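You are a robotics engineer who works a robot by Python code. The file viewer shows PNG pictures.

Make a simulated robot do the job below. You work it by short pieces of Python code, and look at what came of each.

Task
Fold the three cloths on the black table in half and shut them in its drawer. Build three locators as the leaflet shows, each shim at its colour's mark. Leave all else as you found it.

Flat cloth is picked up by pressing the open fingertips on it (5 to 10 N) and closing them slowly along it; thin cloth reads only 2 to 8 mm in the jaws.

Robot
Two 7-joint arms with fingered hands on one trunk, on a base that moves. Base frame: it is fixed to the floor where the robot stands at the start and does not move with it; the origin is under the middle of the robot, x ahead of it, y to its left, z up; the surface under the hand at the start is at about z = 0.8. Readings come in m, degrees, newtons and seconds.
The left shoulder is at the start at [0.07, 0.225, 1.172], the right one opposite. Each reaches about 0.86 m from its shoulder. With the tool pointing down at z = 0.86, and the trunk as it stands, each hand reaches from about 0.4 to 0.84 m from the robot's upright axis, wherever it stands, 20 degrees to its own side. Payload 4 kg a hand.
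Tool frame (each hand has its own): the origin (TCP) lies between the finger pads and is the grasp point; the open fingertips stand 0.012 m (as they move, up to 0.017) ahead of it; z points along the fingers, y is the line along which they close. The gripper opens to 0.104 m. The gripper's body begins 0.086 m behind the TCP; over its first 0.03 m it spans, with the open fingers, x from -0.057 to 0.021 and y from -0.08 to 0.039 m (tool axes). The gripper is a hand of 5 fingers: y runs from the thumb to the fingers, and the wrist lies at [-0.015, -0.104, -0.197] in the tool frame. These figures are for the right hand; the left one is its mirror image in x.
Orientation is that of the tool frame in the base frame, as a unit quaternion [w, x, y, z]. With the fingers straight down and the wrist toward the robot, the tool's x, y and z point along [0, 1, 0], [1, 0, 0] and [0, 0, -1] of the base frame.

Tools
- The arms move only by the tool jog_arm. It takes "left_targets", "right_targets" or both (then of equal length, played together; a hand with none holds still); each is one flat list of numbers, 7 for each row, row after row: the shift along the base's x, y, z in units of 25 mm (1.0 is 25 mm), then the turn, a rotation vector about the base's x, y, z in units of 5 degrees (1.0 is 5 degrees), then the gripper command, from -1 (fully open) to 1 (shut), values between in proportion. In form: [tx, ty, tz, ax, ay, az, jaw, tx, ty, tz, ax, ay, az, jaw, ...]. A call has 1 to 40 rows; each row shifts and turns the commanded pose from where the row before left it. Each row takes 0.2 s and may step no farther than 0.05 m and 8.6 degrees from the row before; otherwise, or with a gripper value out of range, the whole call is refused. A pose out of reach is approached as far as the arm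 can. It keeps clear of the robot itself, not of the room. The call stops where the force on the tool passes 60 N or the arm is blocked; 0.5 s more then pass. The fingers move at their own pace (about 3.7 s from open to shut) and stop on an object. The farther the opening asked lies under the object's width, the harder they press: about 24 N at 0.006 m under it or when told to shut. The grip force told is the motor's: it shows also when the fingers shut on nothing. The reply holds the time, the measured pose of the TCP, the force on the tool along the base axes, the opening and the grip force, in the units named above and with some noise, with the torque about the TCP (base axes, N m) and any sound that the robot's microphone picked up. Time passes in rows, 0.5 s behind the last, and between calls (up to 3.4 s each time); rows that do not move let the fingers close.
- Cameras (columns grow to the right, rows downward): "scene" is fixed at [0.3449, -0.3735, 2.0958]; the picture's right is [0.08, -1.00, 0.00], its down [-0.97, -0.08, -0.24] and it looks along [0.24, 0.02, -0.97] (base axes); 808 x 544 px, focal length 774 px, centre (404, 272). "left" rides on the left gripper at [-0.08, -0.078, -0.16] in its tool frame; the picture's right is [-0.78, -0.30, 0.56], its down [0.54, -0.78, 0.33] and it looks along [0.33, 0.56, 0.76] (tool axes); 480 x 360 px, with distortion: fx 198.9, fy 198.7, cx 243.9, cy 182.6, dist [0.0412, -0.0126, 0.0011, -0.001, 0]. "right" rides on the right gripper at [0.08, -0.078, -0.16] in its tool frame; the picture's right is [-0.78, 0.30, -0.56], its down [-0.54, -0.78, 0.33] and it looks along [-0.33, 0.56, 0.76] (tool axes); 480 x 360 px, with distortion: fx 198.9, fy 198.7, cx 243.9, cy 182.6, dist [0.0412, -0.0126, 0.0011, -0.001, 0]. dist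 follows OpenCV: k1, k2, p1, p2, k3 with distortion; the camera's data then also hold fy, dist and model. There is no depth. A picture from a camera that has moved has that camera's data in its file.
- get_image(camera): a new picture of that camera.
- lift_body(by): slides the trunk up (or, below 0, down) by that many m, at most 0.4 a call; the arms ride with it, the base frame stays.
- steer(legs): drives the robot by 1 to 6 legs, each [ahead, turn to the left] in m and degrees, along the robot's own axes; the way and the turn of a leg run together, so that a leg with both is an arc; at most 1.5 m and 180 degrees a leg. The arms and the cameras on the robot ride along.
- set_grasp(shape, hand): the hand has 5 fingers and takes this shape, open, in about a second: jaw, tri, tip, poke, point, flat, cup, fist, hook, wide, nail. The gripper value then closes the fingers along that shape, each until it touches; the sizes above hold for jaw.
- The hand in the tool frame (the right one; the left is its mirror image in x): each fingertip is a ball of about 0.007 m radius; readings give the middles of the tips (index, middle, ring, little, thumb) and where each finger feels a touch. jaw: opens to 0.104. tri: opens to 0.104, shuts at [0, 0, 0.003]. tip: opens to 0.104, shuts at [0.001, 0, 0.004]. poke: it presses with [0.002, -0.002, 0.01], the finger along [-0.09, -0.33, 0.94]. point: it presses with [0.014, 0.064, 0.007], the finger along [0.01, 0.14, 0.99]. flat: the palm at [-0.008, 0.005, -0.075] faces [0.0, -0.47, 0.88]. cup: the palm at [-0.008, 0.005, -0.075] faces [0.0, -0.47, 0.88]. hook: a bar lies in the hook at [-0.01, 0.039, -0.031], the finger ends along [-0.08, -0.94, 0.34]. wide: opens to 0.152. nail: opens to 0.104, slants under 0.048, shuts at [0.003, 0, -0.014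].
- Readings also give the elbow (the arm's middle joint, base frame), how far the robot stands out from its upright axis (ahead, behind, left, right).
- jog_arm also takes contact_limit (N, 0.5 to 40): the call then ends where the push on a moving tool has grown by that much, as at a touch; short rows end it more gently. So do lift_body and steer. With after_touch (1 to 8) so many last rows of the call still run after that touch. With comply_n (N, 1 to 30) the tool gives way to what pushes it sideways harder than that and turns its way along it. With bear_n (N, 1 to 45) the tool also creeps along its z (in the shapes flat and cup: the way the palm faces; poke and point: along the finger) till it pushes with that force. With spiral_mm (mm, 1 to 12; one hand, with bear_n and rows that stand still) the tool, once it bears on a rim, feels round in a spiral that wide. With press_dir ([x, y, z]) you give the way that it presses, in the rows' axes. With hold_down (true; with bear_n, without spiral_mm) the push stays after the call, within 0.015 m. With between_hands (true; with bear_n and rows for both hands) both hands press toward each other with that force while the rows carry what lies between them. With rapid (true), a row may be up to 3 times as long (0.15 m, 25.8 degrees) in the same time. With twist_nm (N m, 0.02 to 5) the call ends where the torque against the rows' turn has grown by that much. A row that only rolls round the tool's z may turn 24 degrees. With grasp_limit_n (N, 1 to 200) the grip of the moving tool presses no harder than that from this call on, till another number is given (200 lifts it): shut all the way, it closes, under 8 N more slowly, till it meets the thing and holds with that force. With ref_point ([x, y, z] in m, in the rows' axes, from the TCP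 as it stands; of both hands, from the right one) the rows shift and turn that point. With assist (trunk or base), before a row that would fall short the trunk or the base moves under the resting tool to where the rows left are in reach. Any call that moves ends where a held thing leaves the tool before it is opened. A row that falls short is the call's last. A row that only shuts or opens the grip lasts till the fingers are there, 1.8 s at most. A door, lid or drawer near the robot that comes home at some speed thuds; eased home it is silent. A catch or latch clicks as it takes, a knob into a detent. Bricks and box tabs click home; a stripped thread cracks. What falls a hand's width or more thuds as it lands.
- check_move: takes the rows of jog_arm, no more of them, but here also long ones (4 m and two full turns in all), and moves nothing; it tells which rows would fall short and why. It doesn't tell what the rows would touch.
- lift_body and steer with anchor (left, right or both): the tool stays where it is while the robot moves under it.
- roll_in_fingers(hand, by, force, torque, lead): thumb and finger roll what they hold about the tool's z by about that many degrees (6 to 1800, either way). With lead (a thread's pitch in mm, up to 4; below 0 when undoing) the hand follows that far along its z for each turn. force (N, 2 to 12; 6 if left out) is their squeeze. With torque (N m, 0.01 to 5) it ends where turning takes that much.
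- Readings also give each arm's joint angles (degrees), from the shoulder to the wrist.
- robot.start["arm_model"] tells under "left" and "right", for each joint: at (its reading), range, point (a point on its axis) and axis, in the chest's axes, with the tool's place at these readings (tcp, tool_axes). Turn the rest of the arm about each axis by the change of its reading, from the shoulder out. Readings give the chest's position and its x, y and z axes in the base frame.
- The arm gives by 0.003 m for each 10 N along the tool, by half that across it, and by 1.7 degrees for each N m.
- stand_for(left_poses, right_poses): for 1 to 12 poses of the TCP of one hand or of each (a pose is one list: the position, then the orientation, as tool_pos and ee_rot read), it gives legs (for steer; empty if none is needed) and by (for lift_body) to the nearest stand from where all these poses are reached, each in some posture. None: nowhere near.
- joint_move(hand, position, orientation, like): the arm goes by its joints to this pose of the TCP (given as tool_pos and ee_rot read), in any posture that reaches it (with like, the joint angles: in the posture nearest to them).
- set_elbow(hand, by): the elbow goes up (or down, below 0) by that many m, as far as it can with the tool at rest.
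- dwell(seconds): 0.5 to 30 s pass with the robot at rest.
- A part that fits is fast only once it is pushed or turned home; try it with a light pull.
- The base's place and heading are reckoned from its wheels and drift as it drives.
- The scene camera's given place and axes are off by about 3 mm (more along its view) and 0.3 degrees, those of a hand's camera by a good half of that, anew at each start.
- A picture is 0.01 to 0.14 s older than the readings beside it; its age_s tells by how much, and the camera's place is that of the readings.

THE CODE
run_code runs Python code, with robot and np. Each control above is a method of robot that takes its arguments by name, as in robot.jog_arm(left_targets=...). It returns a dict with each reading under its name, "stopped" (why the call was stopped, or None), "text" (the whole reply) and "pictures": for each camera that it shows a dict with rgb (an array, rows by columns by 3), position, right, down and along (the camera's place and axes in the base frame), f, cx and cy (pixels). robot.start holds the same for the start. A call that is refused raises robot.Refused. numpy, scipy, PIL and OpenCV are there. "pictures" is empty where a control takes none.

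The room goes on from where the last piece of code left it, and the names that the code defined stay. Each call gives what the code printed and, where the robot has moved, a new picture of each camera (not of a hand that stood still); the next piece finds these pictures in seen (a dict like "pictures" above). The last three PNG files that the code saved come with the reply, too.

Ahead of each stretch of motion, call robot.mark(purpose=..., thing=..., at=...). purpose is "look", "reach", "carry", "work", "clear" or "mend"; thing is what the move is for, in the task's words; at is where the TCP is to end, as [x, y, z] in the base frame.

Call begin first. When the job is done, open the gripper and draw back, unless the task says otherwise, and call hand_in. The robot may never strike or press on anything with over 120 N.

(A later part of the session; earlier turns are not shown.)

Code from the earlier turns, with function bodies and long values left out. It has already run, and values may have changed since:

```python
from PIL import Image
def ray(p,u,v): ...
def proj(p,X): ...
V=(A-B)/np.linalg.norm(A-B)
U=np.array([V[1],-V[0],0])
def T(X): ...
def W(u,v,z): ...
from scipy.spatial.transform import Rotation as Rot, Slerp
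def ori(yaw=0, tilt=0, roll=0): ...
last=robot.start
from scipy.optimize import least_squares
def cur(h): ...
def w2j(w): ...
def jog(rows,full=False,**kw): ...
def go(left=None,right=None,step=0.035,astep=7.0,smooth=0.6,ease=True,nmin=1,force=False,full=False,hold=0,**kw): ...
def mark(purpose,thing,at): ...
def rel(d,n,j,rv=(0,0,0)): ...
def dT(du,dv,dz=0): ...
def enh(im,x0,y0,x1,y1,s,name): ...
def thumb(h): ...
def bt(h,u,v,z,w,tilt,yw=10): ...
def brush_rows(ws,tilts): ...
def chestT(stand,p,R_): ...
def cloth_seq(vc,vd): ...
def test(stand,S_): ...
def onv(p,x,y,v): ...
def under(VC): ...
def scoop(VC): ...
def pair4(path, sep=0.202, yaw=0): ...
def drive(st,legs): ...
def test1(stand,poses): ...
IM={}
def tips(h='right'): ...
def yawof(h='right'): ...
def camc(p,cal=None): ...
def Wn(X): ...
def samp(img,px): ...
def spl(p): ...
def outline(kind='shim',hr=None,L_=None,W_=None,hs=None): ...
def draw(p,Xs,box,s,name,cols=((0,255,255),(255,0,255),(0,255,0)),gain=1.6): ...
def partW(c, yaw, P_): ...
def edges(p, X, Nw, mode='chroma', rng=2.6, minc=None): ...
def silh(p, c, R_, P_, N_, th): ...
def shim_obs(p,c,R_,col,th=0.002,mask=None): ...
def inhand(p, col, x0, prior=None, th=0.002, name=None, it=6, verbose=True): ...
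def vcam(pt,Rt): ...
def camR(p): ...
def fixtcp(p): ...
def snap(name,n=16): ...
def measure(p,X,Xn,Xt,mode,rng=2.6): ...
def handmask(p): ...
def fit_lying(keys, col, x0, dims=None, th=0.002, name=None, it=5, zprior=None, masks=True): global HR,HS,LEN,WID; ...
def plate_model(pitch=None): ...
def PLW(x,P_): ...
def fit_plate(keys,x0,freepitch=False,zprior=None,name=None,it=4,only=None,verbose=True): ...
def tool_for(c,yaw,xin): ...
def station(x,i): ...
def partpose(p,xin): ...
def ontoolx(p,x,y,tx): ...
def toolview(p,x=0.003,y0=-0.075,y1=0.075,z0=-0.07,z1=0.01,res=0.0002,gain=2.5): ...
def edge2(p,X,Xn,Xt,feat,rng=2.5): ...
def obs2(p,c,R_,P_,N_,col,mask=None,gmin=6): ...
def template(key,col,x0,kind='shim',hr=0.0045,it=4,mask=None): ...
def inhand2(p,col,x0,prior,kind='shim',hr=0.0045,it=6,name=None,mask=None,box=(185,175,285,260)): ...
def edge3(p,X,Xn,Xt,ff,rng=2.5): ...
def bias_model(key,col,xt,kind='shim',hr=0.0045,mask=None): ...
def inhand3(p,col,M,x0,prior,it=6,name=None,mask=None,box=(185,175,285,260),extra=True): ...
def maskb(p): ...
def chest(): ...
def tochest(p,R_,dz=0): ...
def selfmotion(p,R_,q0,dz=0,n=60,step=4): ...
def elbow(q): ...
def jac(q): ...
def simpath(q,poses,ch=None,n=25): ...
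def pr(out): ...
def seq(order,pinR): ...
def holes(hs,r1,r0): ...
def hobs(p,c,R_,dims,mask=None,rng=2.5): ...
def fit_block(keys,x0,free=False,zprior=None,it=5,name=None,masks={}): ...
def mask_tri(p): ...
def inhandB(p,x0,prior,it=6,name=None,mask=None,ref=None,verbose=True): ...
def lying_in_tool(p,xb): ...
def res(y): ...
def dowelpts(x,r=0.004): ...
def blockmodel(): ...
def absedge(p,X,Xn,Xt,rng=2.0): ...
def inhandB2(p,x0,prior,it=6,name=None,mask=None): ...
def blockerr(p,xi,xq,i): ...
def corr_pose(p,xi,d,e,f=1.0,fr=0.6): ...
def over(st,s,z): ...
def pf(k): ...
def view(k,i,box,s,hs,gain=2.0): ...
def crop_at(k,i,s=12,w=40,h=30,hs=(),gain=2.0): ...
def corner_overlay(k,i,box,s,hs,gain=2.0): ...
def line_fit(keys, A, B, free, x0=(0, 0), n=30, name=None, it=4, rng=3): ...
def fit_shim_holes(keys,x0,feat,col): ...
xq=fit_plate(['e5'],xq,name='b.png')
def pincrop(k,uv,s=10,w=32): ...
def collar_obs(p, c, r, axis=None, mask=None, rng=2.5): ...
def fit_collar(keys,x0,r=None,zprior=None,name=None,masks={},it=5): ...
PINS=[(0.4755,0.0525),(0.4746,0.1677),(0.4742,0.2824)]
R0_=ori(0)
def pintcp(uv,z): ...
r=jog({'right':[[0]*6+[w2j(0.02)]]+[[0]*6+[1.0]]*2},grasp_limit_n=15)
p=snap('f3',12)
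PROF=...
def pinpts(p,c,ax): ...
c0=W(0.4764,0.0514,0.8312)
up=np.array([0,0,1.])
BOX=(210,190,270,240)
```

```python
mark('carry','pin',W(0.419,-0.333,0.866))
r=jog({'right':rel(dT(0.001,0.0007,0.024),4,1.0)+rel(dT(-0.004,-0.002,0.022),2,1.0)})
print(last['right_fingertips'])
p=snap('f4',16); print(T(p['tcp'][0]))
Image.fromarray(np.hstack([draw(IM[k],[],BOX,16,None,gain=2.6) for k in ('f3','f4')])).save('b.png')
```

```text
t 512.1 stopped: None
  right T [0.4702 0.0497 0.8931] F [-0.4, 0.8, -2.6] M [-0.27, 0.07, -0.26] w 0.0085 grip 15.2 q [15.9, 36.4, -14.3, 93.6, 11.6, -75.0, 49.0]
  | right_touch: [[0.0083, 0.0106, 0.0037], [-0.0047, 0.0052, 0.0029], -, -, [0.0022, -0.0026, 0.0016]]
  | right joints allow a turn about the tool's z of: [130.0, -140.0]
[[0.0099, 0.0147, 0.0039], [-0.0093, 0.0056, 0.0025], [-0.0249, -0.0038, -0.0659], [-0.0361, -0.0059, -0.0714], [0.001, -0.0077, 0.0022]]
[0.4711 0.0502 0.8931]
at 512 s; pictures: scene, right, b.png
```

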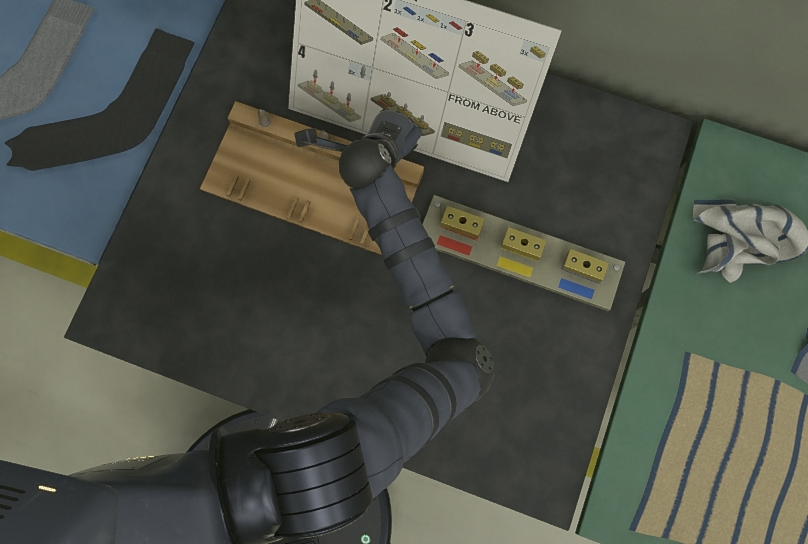

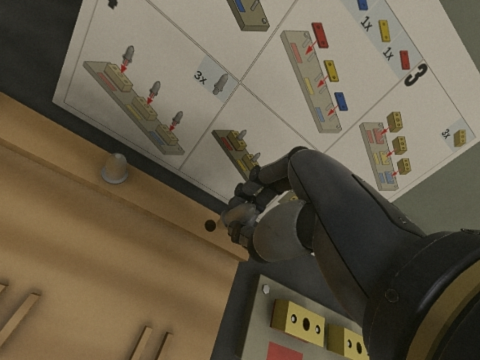

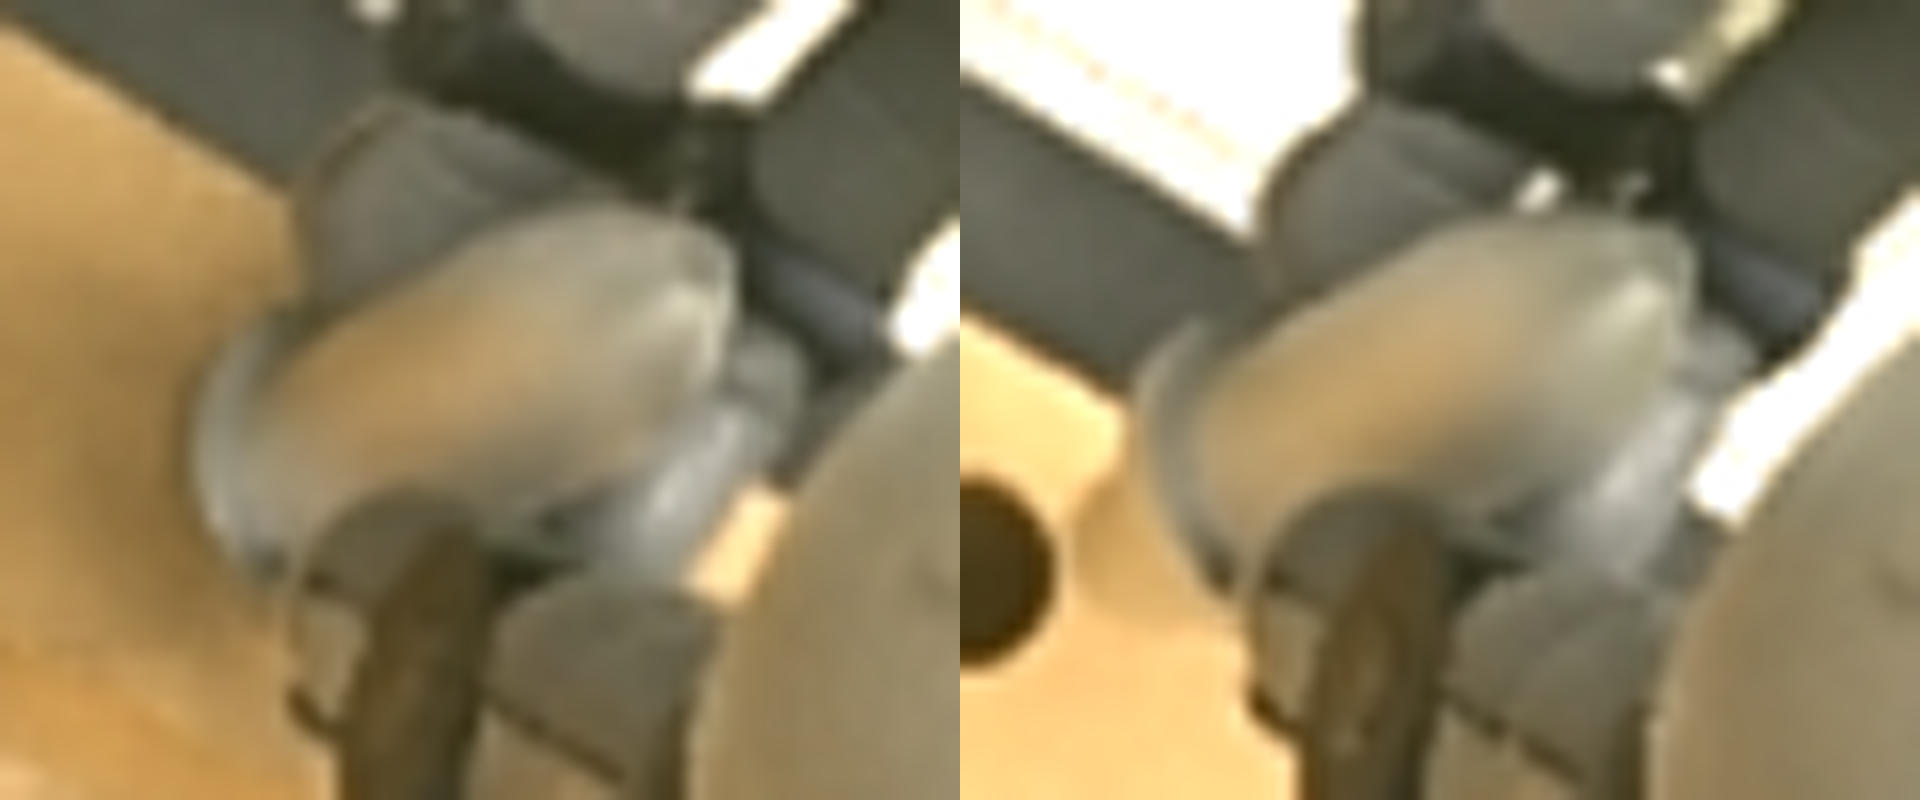

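```python
def pin_world(p,x):
    pt,Rt=p['tcp']; ax=np.array([np.tan(np.radians(x[3])),np.tan(np.radians(x[4])),-1.0]); ax/=np.linalg.norm(ax)
    return pt+Rt.apply(np.array(x[:3])/1000),Rt.apply(ax)
def ringpts(c,ax,h,r,ang):
    e1=np.cross(ax,[0,1,0]); e1/=np.linalg.norm(e1); e2=np.cross(ax,e1); N=np.cos(ang)[:,None]*e1+np.sin(ang)[:,None]*e2
    return c+ax*h+r*N,N
def circdist(p,c,ax,h,r,px):
    # signed pixel distance of picks from the projected ring
    X,N=ringpts(c,ax,h,r,np.linspace(0,2*np.pi,240,endpoint=False)); q=proj(p,X); cc=proj(p,c+ax*h)[0]; out=[]
    for m in px:
        i=np.argmin(np.linalg.norm(q-m,axis=1)); t=q[(i+1)%240]-q[i-1]; n=np.array([t[1],-t[0]]); n/=np.linalg.norm(n); n*=np.sign(n@(q[i]-cc)); out.append((m-q[i])@n)
    return np.array(out)
def sildist(p,c,ax,r,px):
    out=[]
    for m in px:
        o,d=ray(p,*m); n=np.cross(d,ax); n/=np.linalg.norm(n); out.append((abs((c-o)@n)-r)*1000*1.1)
    return np.array(out)
def fit_pin(p,pk,x0,zc,box=BOX,s=16,name=None,SL_=None):
    cv=lambda L:np.array([[box[0]+a/s,box[1]+b/s] for a,b in L])
    def res(x):
        c,ax=pin_world(p,x); e=[(proj(p,c+ax*0.0395)[0]-cv([pk['tip']])[0])/0.3,circdist(p,c,ax,0,0.011,cv(pk['collar']))/0.3,[(x[2]-zc)/0.3]]
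        if 'body' in pk: e.append(sildist(p,c,ax,0.008,cv(pk['body']))/0.3)
        if 'shank' in pk: e.append(sildist(p,c,ax,0.006,cv(pk['shank']))/0.3)
        if 'end' in pk: e.append(circdist(p,c,ax,-x[5]/1000,SR,cv(pk['end']))/0.3)
        e.append([(x[5]-SL_[0])/SL_[1] if SL_ else (x[5]-22)/5])
        return np.concatenate(e)
    s_=least_squares(res,np.r_[x0[:5],22.]); x=s_.x; sd=np.sqrt(np.diag(np.linalg.inv(s_.jac.T@s_.jac)))
    print('pin',x.round(2),'+-',sd.round(2),'res',(s_.fun*0.3).round(1))
    if name: draw(p,pinpts(p,*pin_world(p,x)),box,s,name,gain=2.6)
    return x
SR=0.0055
x=fit_pin(IM['f2'],{'tip':(718,352),'collar':[(197,470),(215,545),(250,612),(310,655),(380,660),(440,635),(225,385),(270,340)],'body':[(420,315),(520,562),(560,550)]},[0,3,16,0,0],16.2)
x=fit_pin(IM['f3'],{'tip':(712,262),'collar':[(195,445),(205,510),(235,570),(212,378),(255,325)],'body':[(330,330),(400,285)]},[0,3,16,0,0],16.0)
xpin=fit_pin(IM['f4'],{'tip':(712,264),'collar':[(180,430),(192,490),(225,560),(195,365),(240,322)],'body':[(320,335),(400,290),(470,245)],'end':[(115,530),(125,580),(130,490),(160,615)]},[0,3,16,0,0],16.0,name='a.png')
```

```text
pin [-0.92  2.93 16.2   0.06  0.57 22.  ] +- [0.21 0.21 0.3  0.55 0.57 5.  ] res [-0.1 -0.3  0.1 -0.2  0.1  0.2 -0.   0.1 -0.1 -0.2  0.   0.3 -0.3 -0.2  0. ]
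pin [-0.01  3.75 15.99  1.57  5.94 22.  ] +- [0.21 0.29 0.3  0.58 0.72 5.  ] res [-0.  -0.  -0.   0.   0.1 -0.2 -0.  -0.   0.1  0.2  0. ]
pin [ 0.86  3.39 16.02 -0.11  6.22 18.48] +- [0.19 0.26 0.3  0.54 0.67 0.76] res [ 0.1  0.2  0.3 -0.2 -0.3  0.4  0.1  0.  -0.3 -0.4 -0.1  0.   0.  -0.  -0.1 -0.2]
at 512 s; pictures: a.png
```

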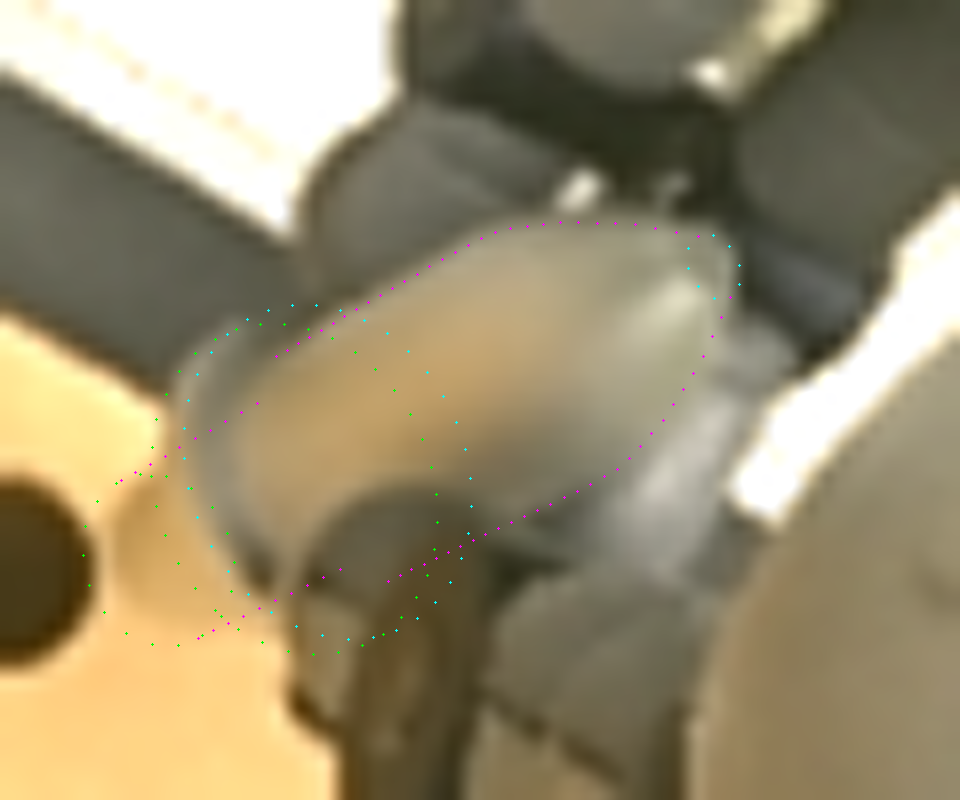

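```python
def tool_for_pin(c,x,yaw=0):
    ax=np.array([np.tan(np.radians(x[3])),np.tan(np.radians(x[4])),-1.0]); ax/=np.linalg.norm(ax)
    R_=ori(yaw); a=R_.apply(ax); v=np.cross(a,[0,0,1.]); R_=Rot.from_rotvec(v/max(np.linalg.norm(v),1e-9)*np.arcsin(np.linalg.norm(v)))*R_
    return W(*c)-R_.apply(np.array(x[:3])/1000),R_
OFF=dT(0.0007,0.0005)
pt,Rt=tool_for_pin((0.4208,-0.3311,0.882),xpin)
way=[(W(0.44,-0.03,0.908),ori(0,2),0.0),(pt+dT(0,0.05,0.008),Rt,0.0),(pt-OFF,Rt,0.0)]
pr(simpath(last['right_joint angles'],[w[:2] for w in way]+[(pt-[0,0,0.035],Rt)]))
r=go(right=way,step=0.035,smooth=0.6,hold=1)
p=snap('f5',16); print(last['right_fingertips'])
xq=fit_plate(['f5'],xq); print(station(xq,2))
xb=fit_block(['f5'],(0.4208,-0.3311,0.8455,0.62),zprior=((xq[2]+28.2)/1000,0.0003),name='a.png',masks={'f5':lambda px:px[:,0]>219})
Image.fromarray(np.hstack([draw(IM[k],[],(195,190,270,245),13,None,gain=2.4) for k in ('f4','f5')])).save('b.png')
```

```text
[ -1.  46.  -3. 106.  17. -71.  51.] smin 0.129 margin 38 err 0.0000 [ 0.11 -0.26  1.07]
   [-49.  51.  38.  99.  42. -38.  30.] smin 0.082 margin 17 err 0.0000 [-0.   -0.37  1.17]
   [-55.  54.  41.  91.  54. -30.  21.] smin 0.064 margin 11 err 0.0000 [-0.   -0.38  1.19]
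   [-50.  53.  33.  86.  52. -26.  21.] smin 0.060 margin 11 err 0.0000 [ 0.01 -0.38  1.17]
t 515.1 stopped: None
  right T [ 0.4153 -0.3324  0.8976] F [0.0, 0.0, -0.2] M [-0.2, 0.33, 0.0] w 0.0074 grip 14.7 q [-48.6, 49.1, 42.3, 91.2, 53.8, -35.6, 13.7]
  | right_touch: [[0.0073, 0.0102, 0.0037], [-0.005, 0.0048, 0.0031], -, -, [0.0018, -0.0043, 0.0024]]
  | right joints allow a turn about the tool's z of: [210.0, -10.0]
[[0.01, 0.0135, 0.0045], [-0.0086, 0.007, 0.0033], [-0.0249, -0.0038, -0.0659], [-0.0361, -0.0059, -0.0714], [0.0002, -0.0088, 0.0018]]
plate [ 418.19 -111.3   817.15    0.64] +- [0.11 0.06 0.21 0.03] n [88] rms 0.12
[ 0.4206 -0.3313  0.8172]
block [ 420.41 -330.99  845.32    0.11   44.      4.64    6.32] +- [0.16 0.11 0.29 0.35 0.01 0.06 0.06] n [40] rms 0.09
at 515 s; pictures: scene, right, a.png, b.png
```

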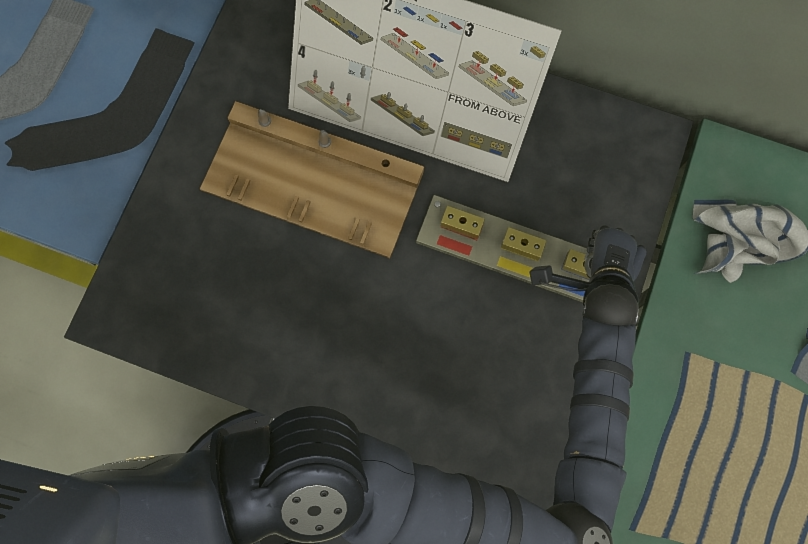

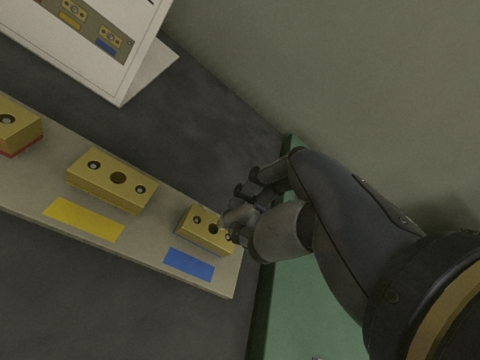

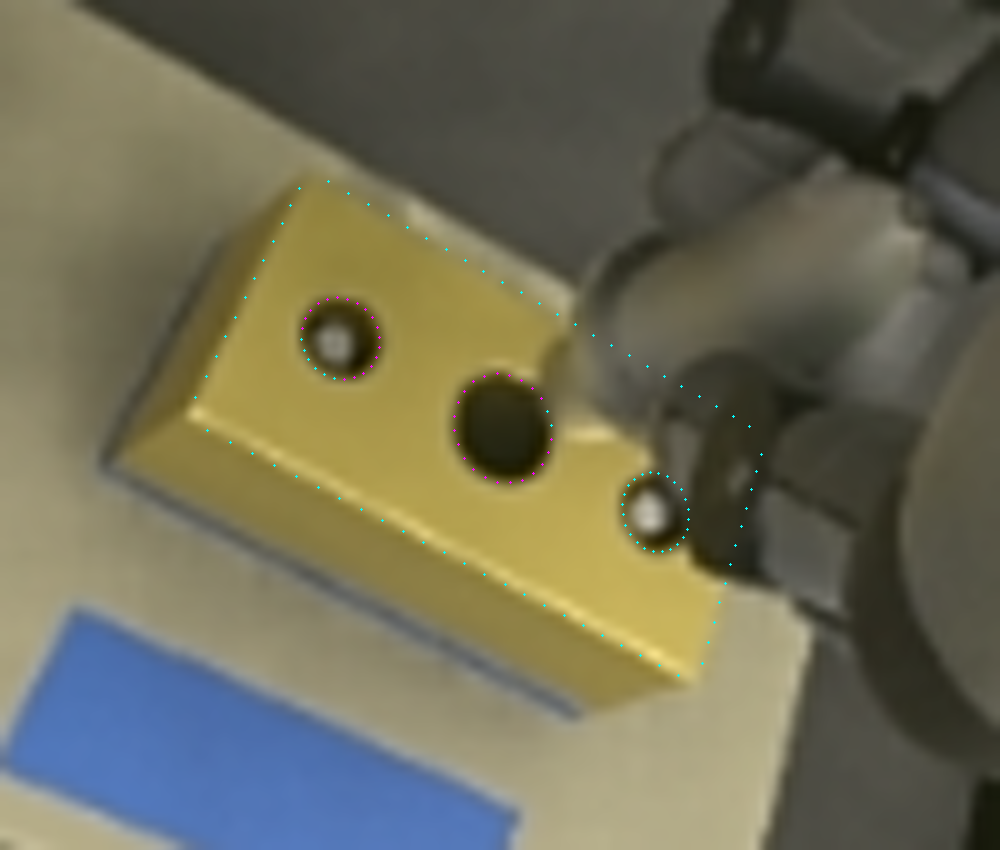

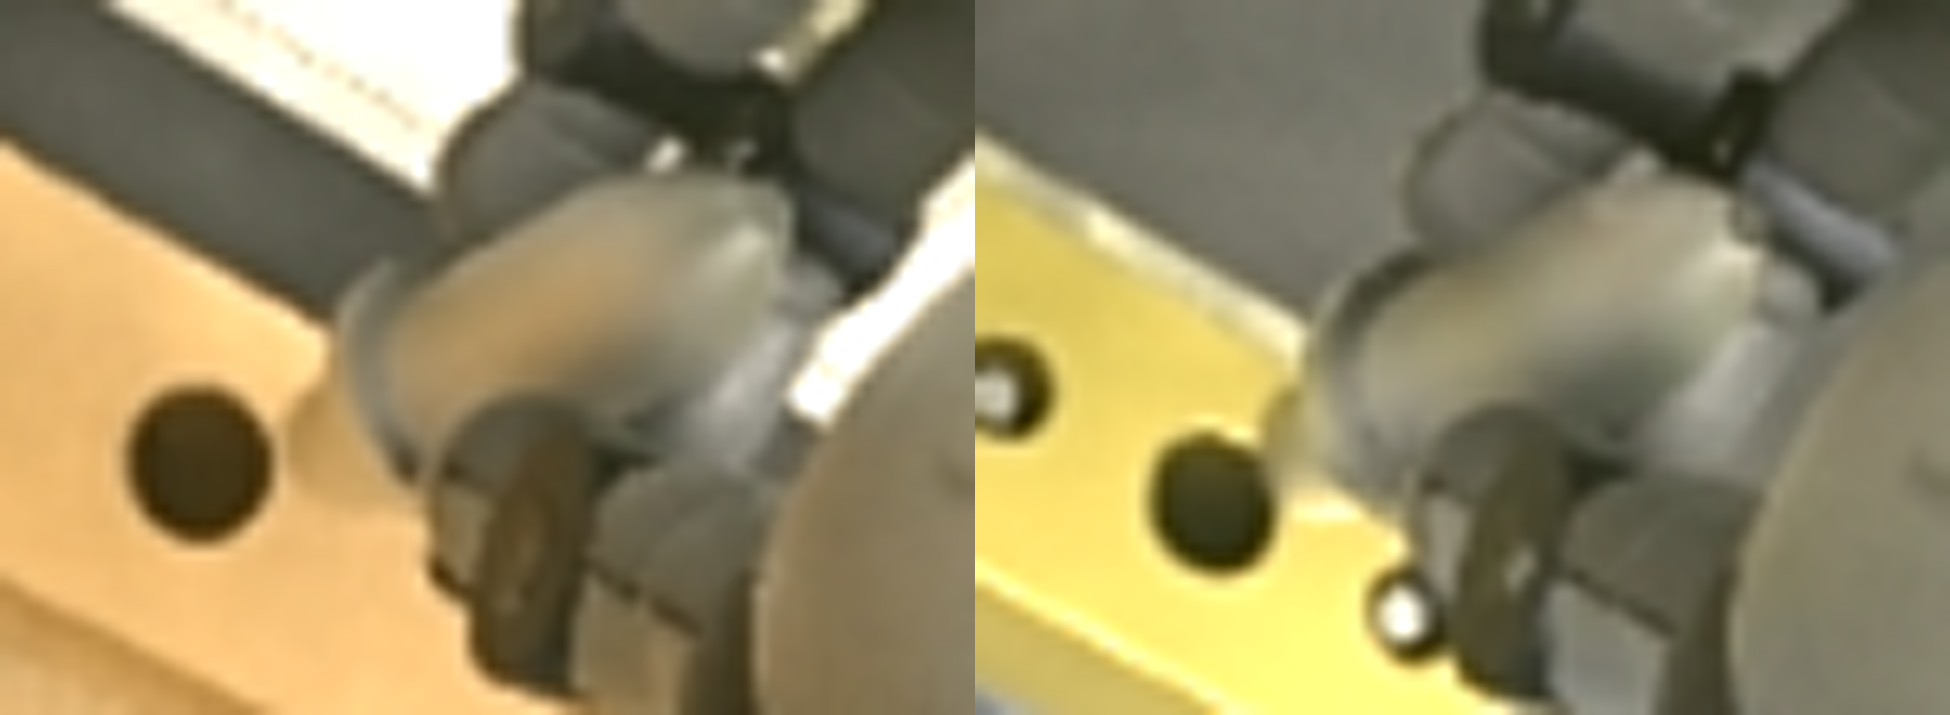

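```python
xpin[:2]+=[-0.1,-0.25]
c,ax=pin_world(p,xpin); print(T(c).round(4),T(c-ax*0.02).round(4),np.degrees([ax@U,ax@V]).round(2))
HOLE=(0.4205,-0.3311)
pt,Rt=tool_for_pin((HOLE[0],HOLE[1],0.870),xpin)
r=go(right=[(pt-OFF,Rt,0.0)],step=0.006,hold=1,contact_limit=6)
p=snap('f6',16)
c,ax=pin_world(p,xpin); print(T(c).round(4),T(c-ax*0.02).round(4),np.degrees([ax@U,ax@V]).round(2))
xq=fit_plate(['f6'],xq); print(station(xq,2))
Image.fromarray(np.hstack([draw(p,[],(200,195,260,245),16,None,gain=2.2),draw(p,pinpts(p,c,ax),(200,195,260,245),16,None,gain=2.2)])).save('b.png')
```

```text
[ 0.4208 -0.331   0.8821] [ 0.4208 -0.331   0.8621] [0.21 0.03]
t 516.5 stopped: None
  right T [ 0.4148 -0.3319  0.8851] F [-0.3, 1.7, 0.7] M [-0.22, 0.37, -0.02] w 0.0074 grip 14.8 q [-47.2, 48.5, 40.3, 89.8, 53.1, -33.8, 13.4]
  | right_touch: [[0.0079, 0.0097, 0.0037], [-0.0049, 0.0053, 0.0028], -, -, [0.0028, -0.0038, 0.0028]]
  | right joints allow a turn about the tool's z of: [210.0, -10.0]
[ 0.4205 -0.3307  0.8695] [ 0.4205 -0.3306  0.8495] [-0.2 -0.1]
plate [ 418.19 -111.23  816.88    0.64] +- [0.11 0.06 0.21 0.03] n [88] rms 0.13
[ 0.4207 -0.3312  0.8169]
at 517 s; pictures: scene, right, b.png
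```

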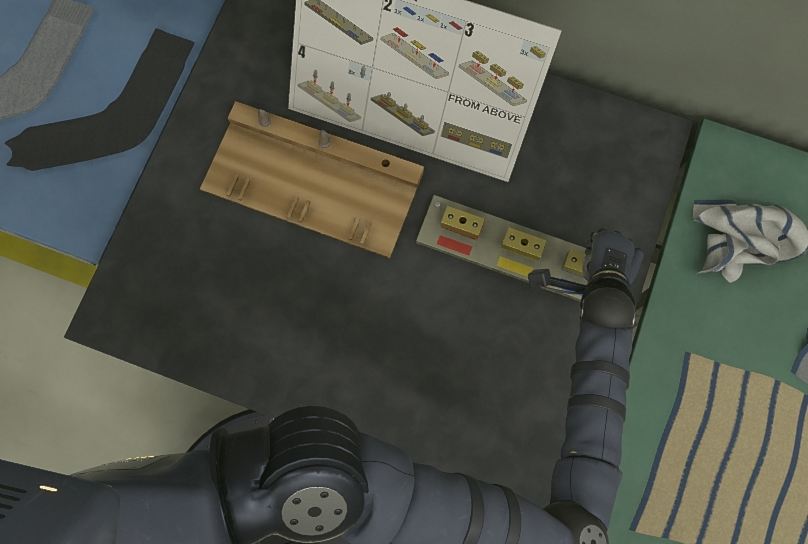

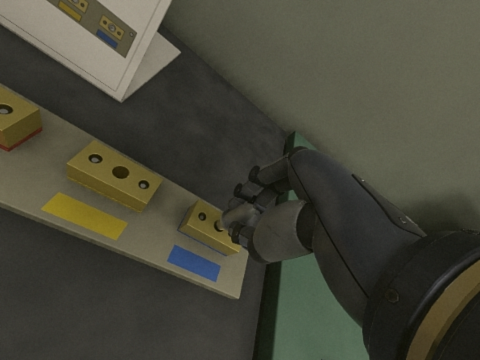

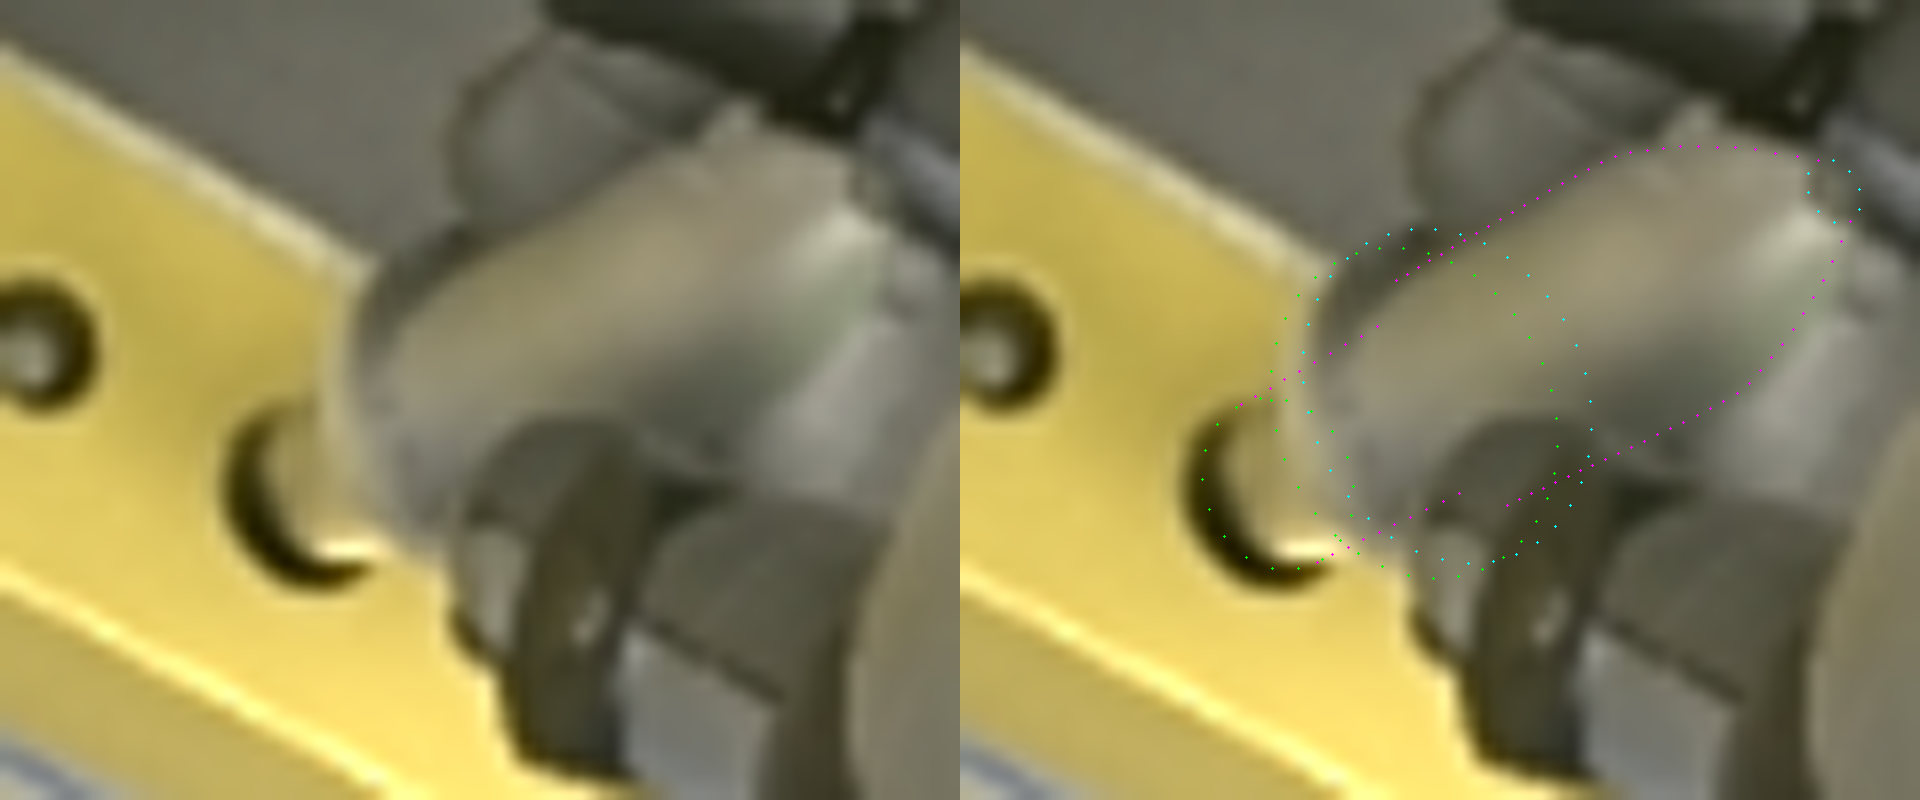

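```python
r=jog({'right':rel(dT(0,-0.0003,-0.003),1,1.0)+rel([0,0,-0.022],7,1.0)},contact_limit=8)
p=snap('f7',12)
c,ax=pin_world(p,xpin); print(T(c).round(4),last['right_fingertips'])
Image.fromarray(np.hstack([draw(p,[],(200,195,260,245),16,None,gain=2.2),draw(p,pinpts(p,c,ax),(200,195,260,245),16,None,gain=2.2)])).save('b.png')
```

```text
t 518.5 stopped: None
  right T [ 0.4153 -0.3322  0.8626] F [-0.3, 1.6, 4.5] M [-0.36, 0.29, -0.08] w 0.0062 grip 15.1 q [-44.3, 48.1, 36.3, 86.3, 52.6, -30.9, 12.2]
  | right_touch: [[0.0078, 0.0098, 0.0039], [-0.0043, 0.0052, 0.0043], -, -, [0.0024, -0.004, 0.0032]]
  | right joints allow a turn about the tool's z of: [200.0, -10.0]
[ 0.421  -0.3309  0.8472] [[0.01, 0.0135, 0.0045], [-0.0095, 0.006, 0.0026], [-0.0249, -0.0038, -0.0659], [-0.0361, -0.0059, -0.0714], [0.0014, -0.009, 0.0018]]
at 519 s; pictures: scene, right, b.png
```

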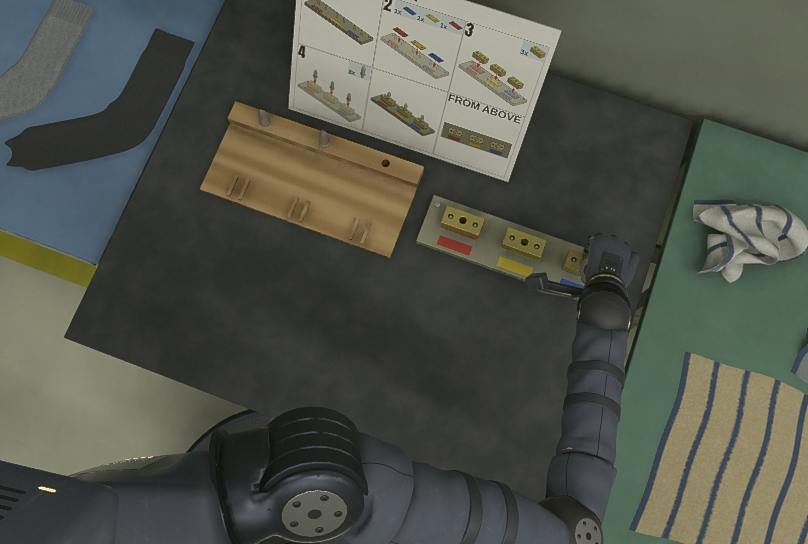

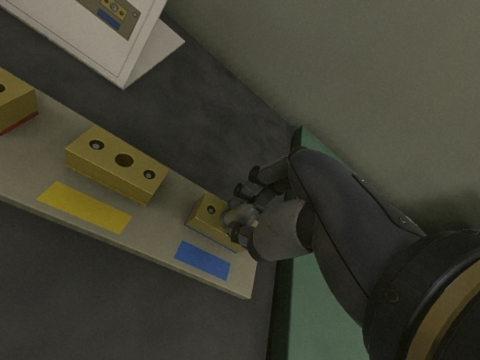

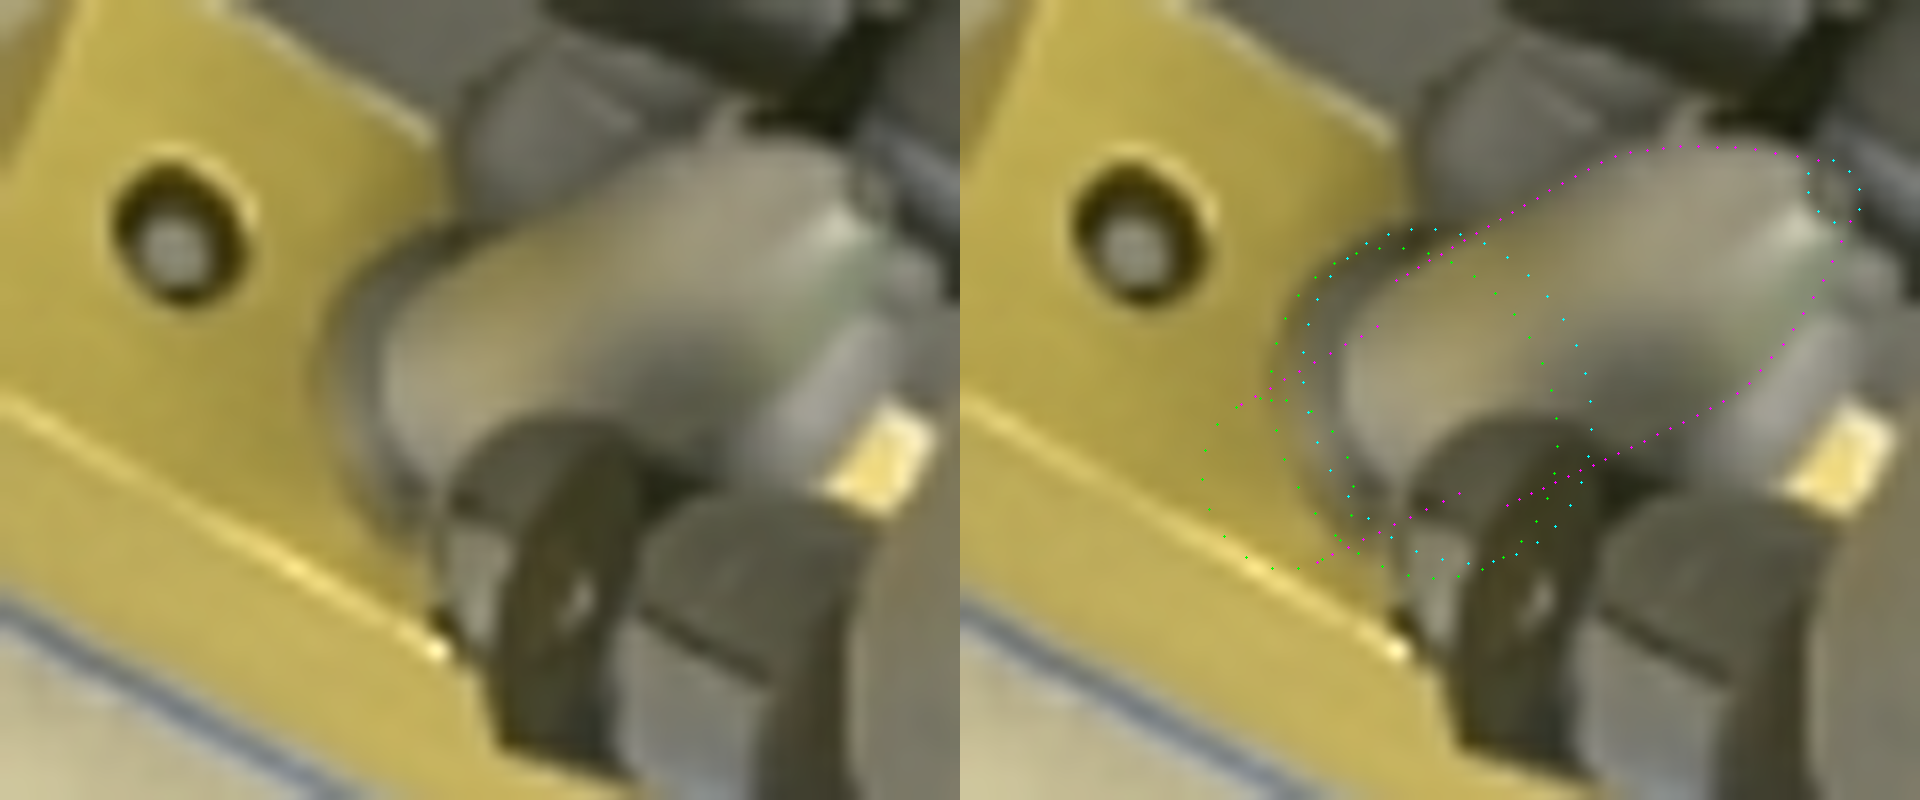

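```python
mark('work','pin',cur('right')[0])
r=jog({'right':rel([0,0,-0.008],4,1.0)+rel([0,0,0],2,1.0)},grasp_limit_n=24)
p=snap('f8',12)
c,ax=pin_world(p,xpin); print(T(c).round(4),last['right_fingertips'])
Image.fromarray(np.hstack([draw(IM['f7'],[],(200,195,260,245),16,None,gain=2.2),draw(p,pinpts(p,c,ax),(200,195,260,245),16,None,gain=2.2)])).save('b.png')
```

```text
t 520.2 stopped: None
  right T [ 0.4139 -0.3324  0.8594] F [-5.9, 2.0, 11.3] M [-0.13, 0.26, -0.1] w 0.0025 grip 24.0 q [-43.9, 48.0, 35.7, 85.7, 52.9, -30.1, 11.8]
  | left_mean force: [0.46, -0.23, 1.03]
  | right_mean force: [-4.54, 0.87, 11.32]
  | right_touch: [[0.0122, 0.0088, 0.0041], [-0.0036, 0.0067, 0.0], -, -, [0.002, -0.0002, 0.0015]]
  | right joints allow a turn about the tool's z of: [190.0, -10.0]
[ 0.4197 -0.3312  0.844 ] [[0.0146, 0.0095, 0.0036], [-0.009, 0.0032, 0.0022], [-0.0249, -0.0038, -0.0659], [-0.0361, -0.0059, -0.0714], [0.0015, -0.0034, 0.0011]]
at 520 s; pictures: scene, right, b.png
```

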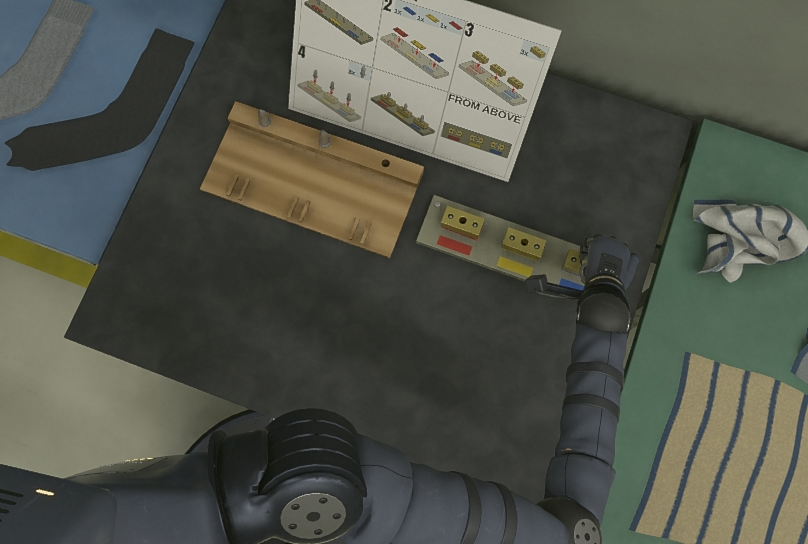

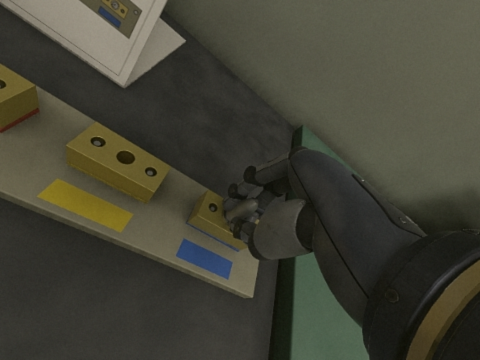

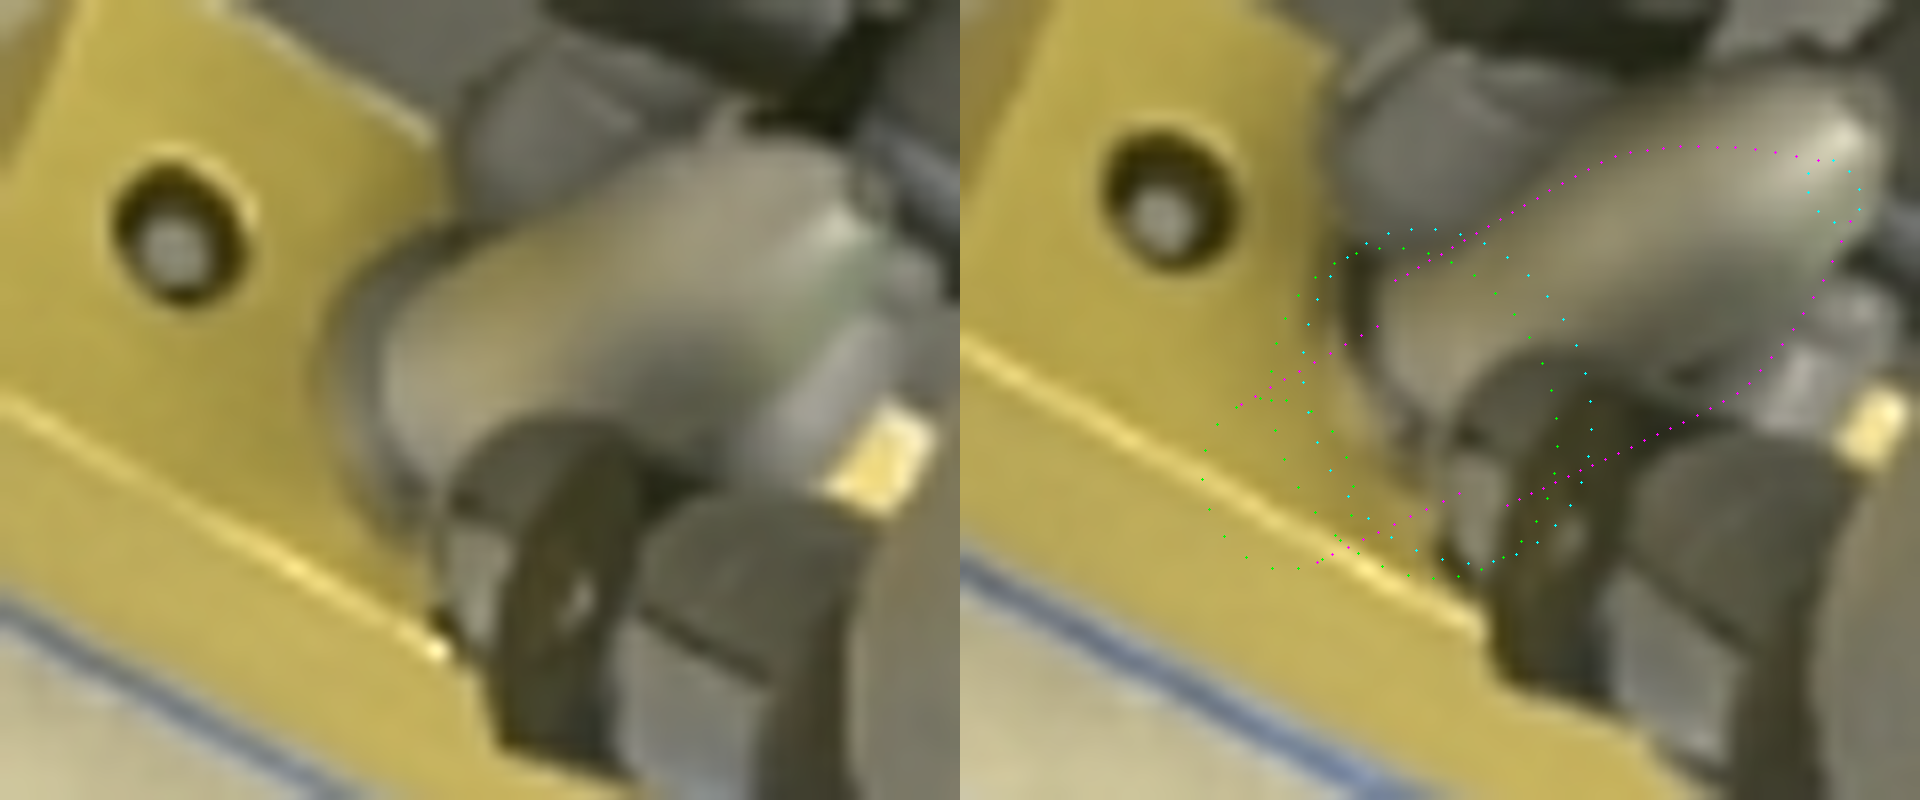

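```python
mark('clear','pin',W(0.415,-0.332,0.91))
r=jog({'right':rel([0,0,0.005],1,1.0)+[[0]*6+[w2j(0.034)]]+rel(dT(0.002,0,0.045),3,w2j(0.034))})
p=snap('f9',12)
xq=fit_plate(['f9'],xq); st=station(xq,2); print(st)
c=W(st[0],st[1],xq[2]/1000+0.0282+0.003)
Image.fromarray(np.hstack([draw(p,[],(190,195,250,250),16,None,gain=2.0),draw(p,pinpts(p,c,up),(190,195,250,250),16,None,gain=2.0)])).save('b.png')
```

```text
t 522.2 stopped: None
  right T [ 0.4159 -0.3323  0.903 ] F [-0.8, 1.0, -1.3] M [-0.2, -0.08, -0.09] w 0.0361 grip 0.1 q [-48.6, 48.8, 43.2, 91.8, 53.8, -36.1, 13.5]
  | right joints allow a turn about the tool's z of: [210.0, -10.0]
plate [ 418.32 -111.5   817.19    0.62] +- [0.12 0.06 0.23 0.03] n [88] rms 0.13
[ 0.4207 -0.3315  0.8172]
at 522 s; pictures: scene, right, b.png
```

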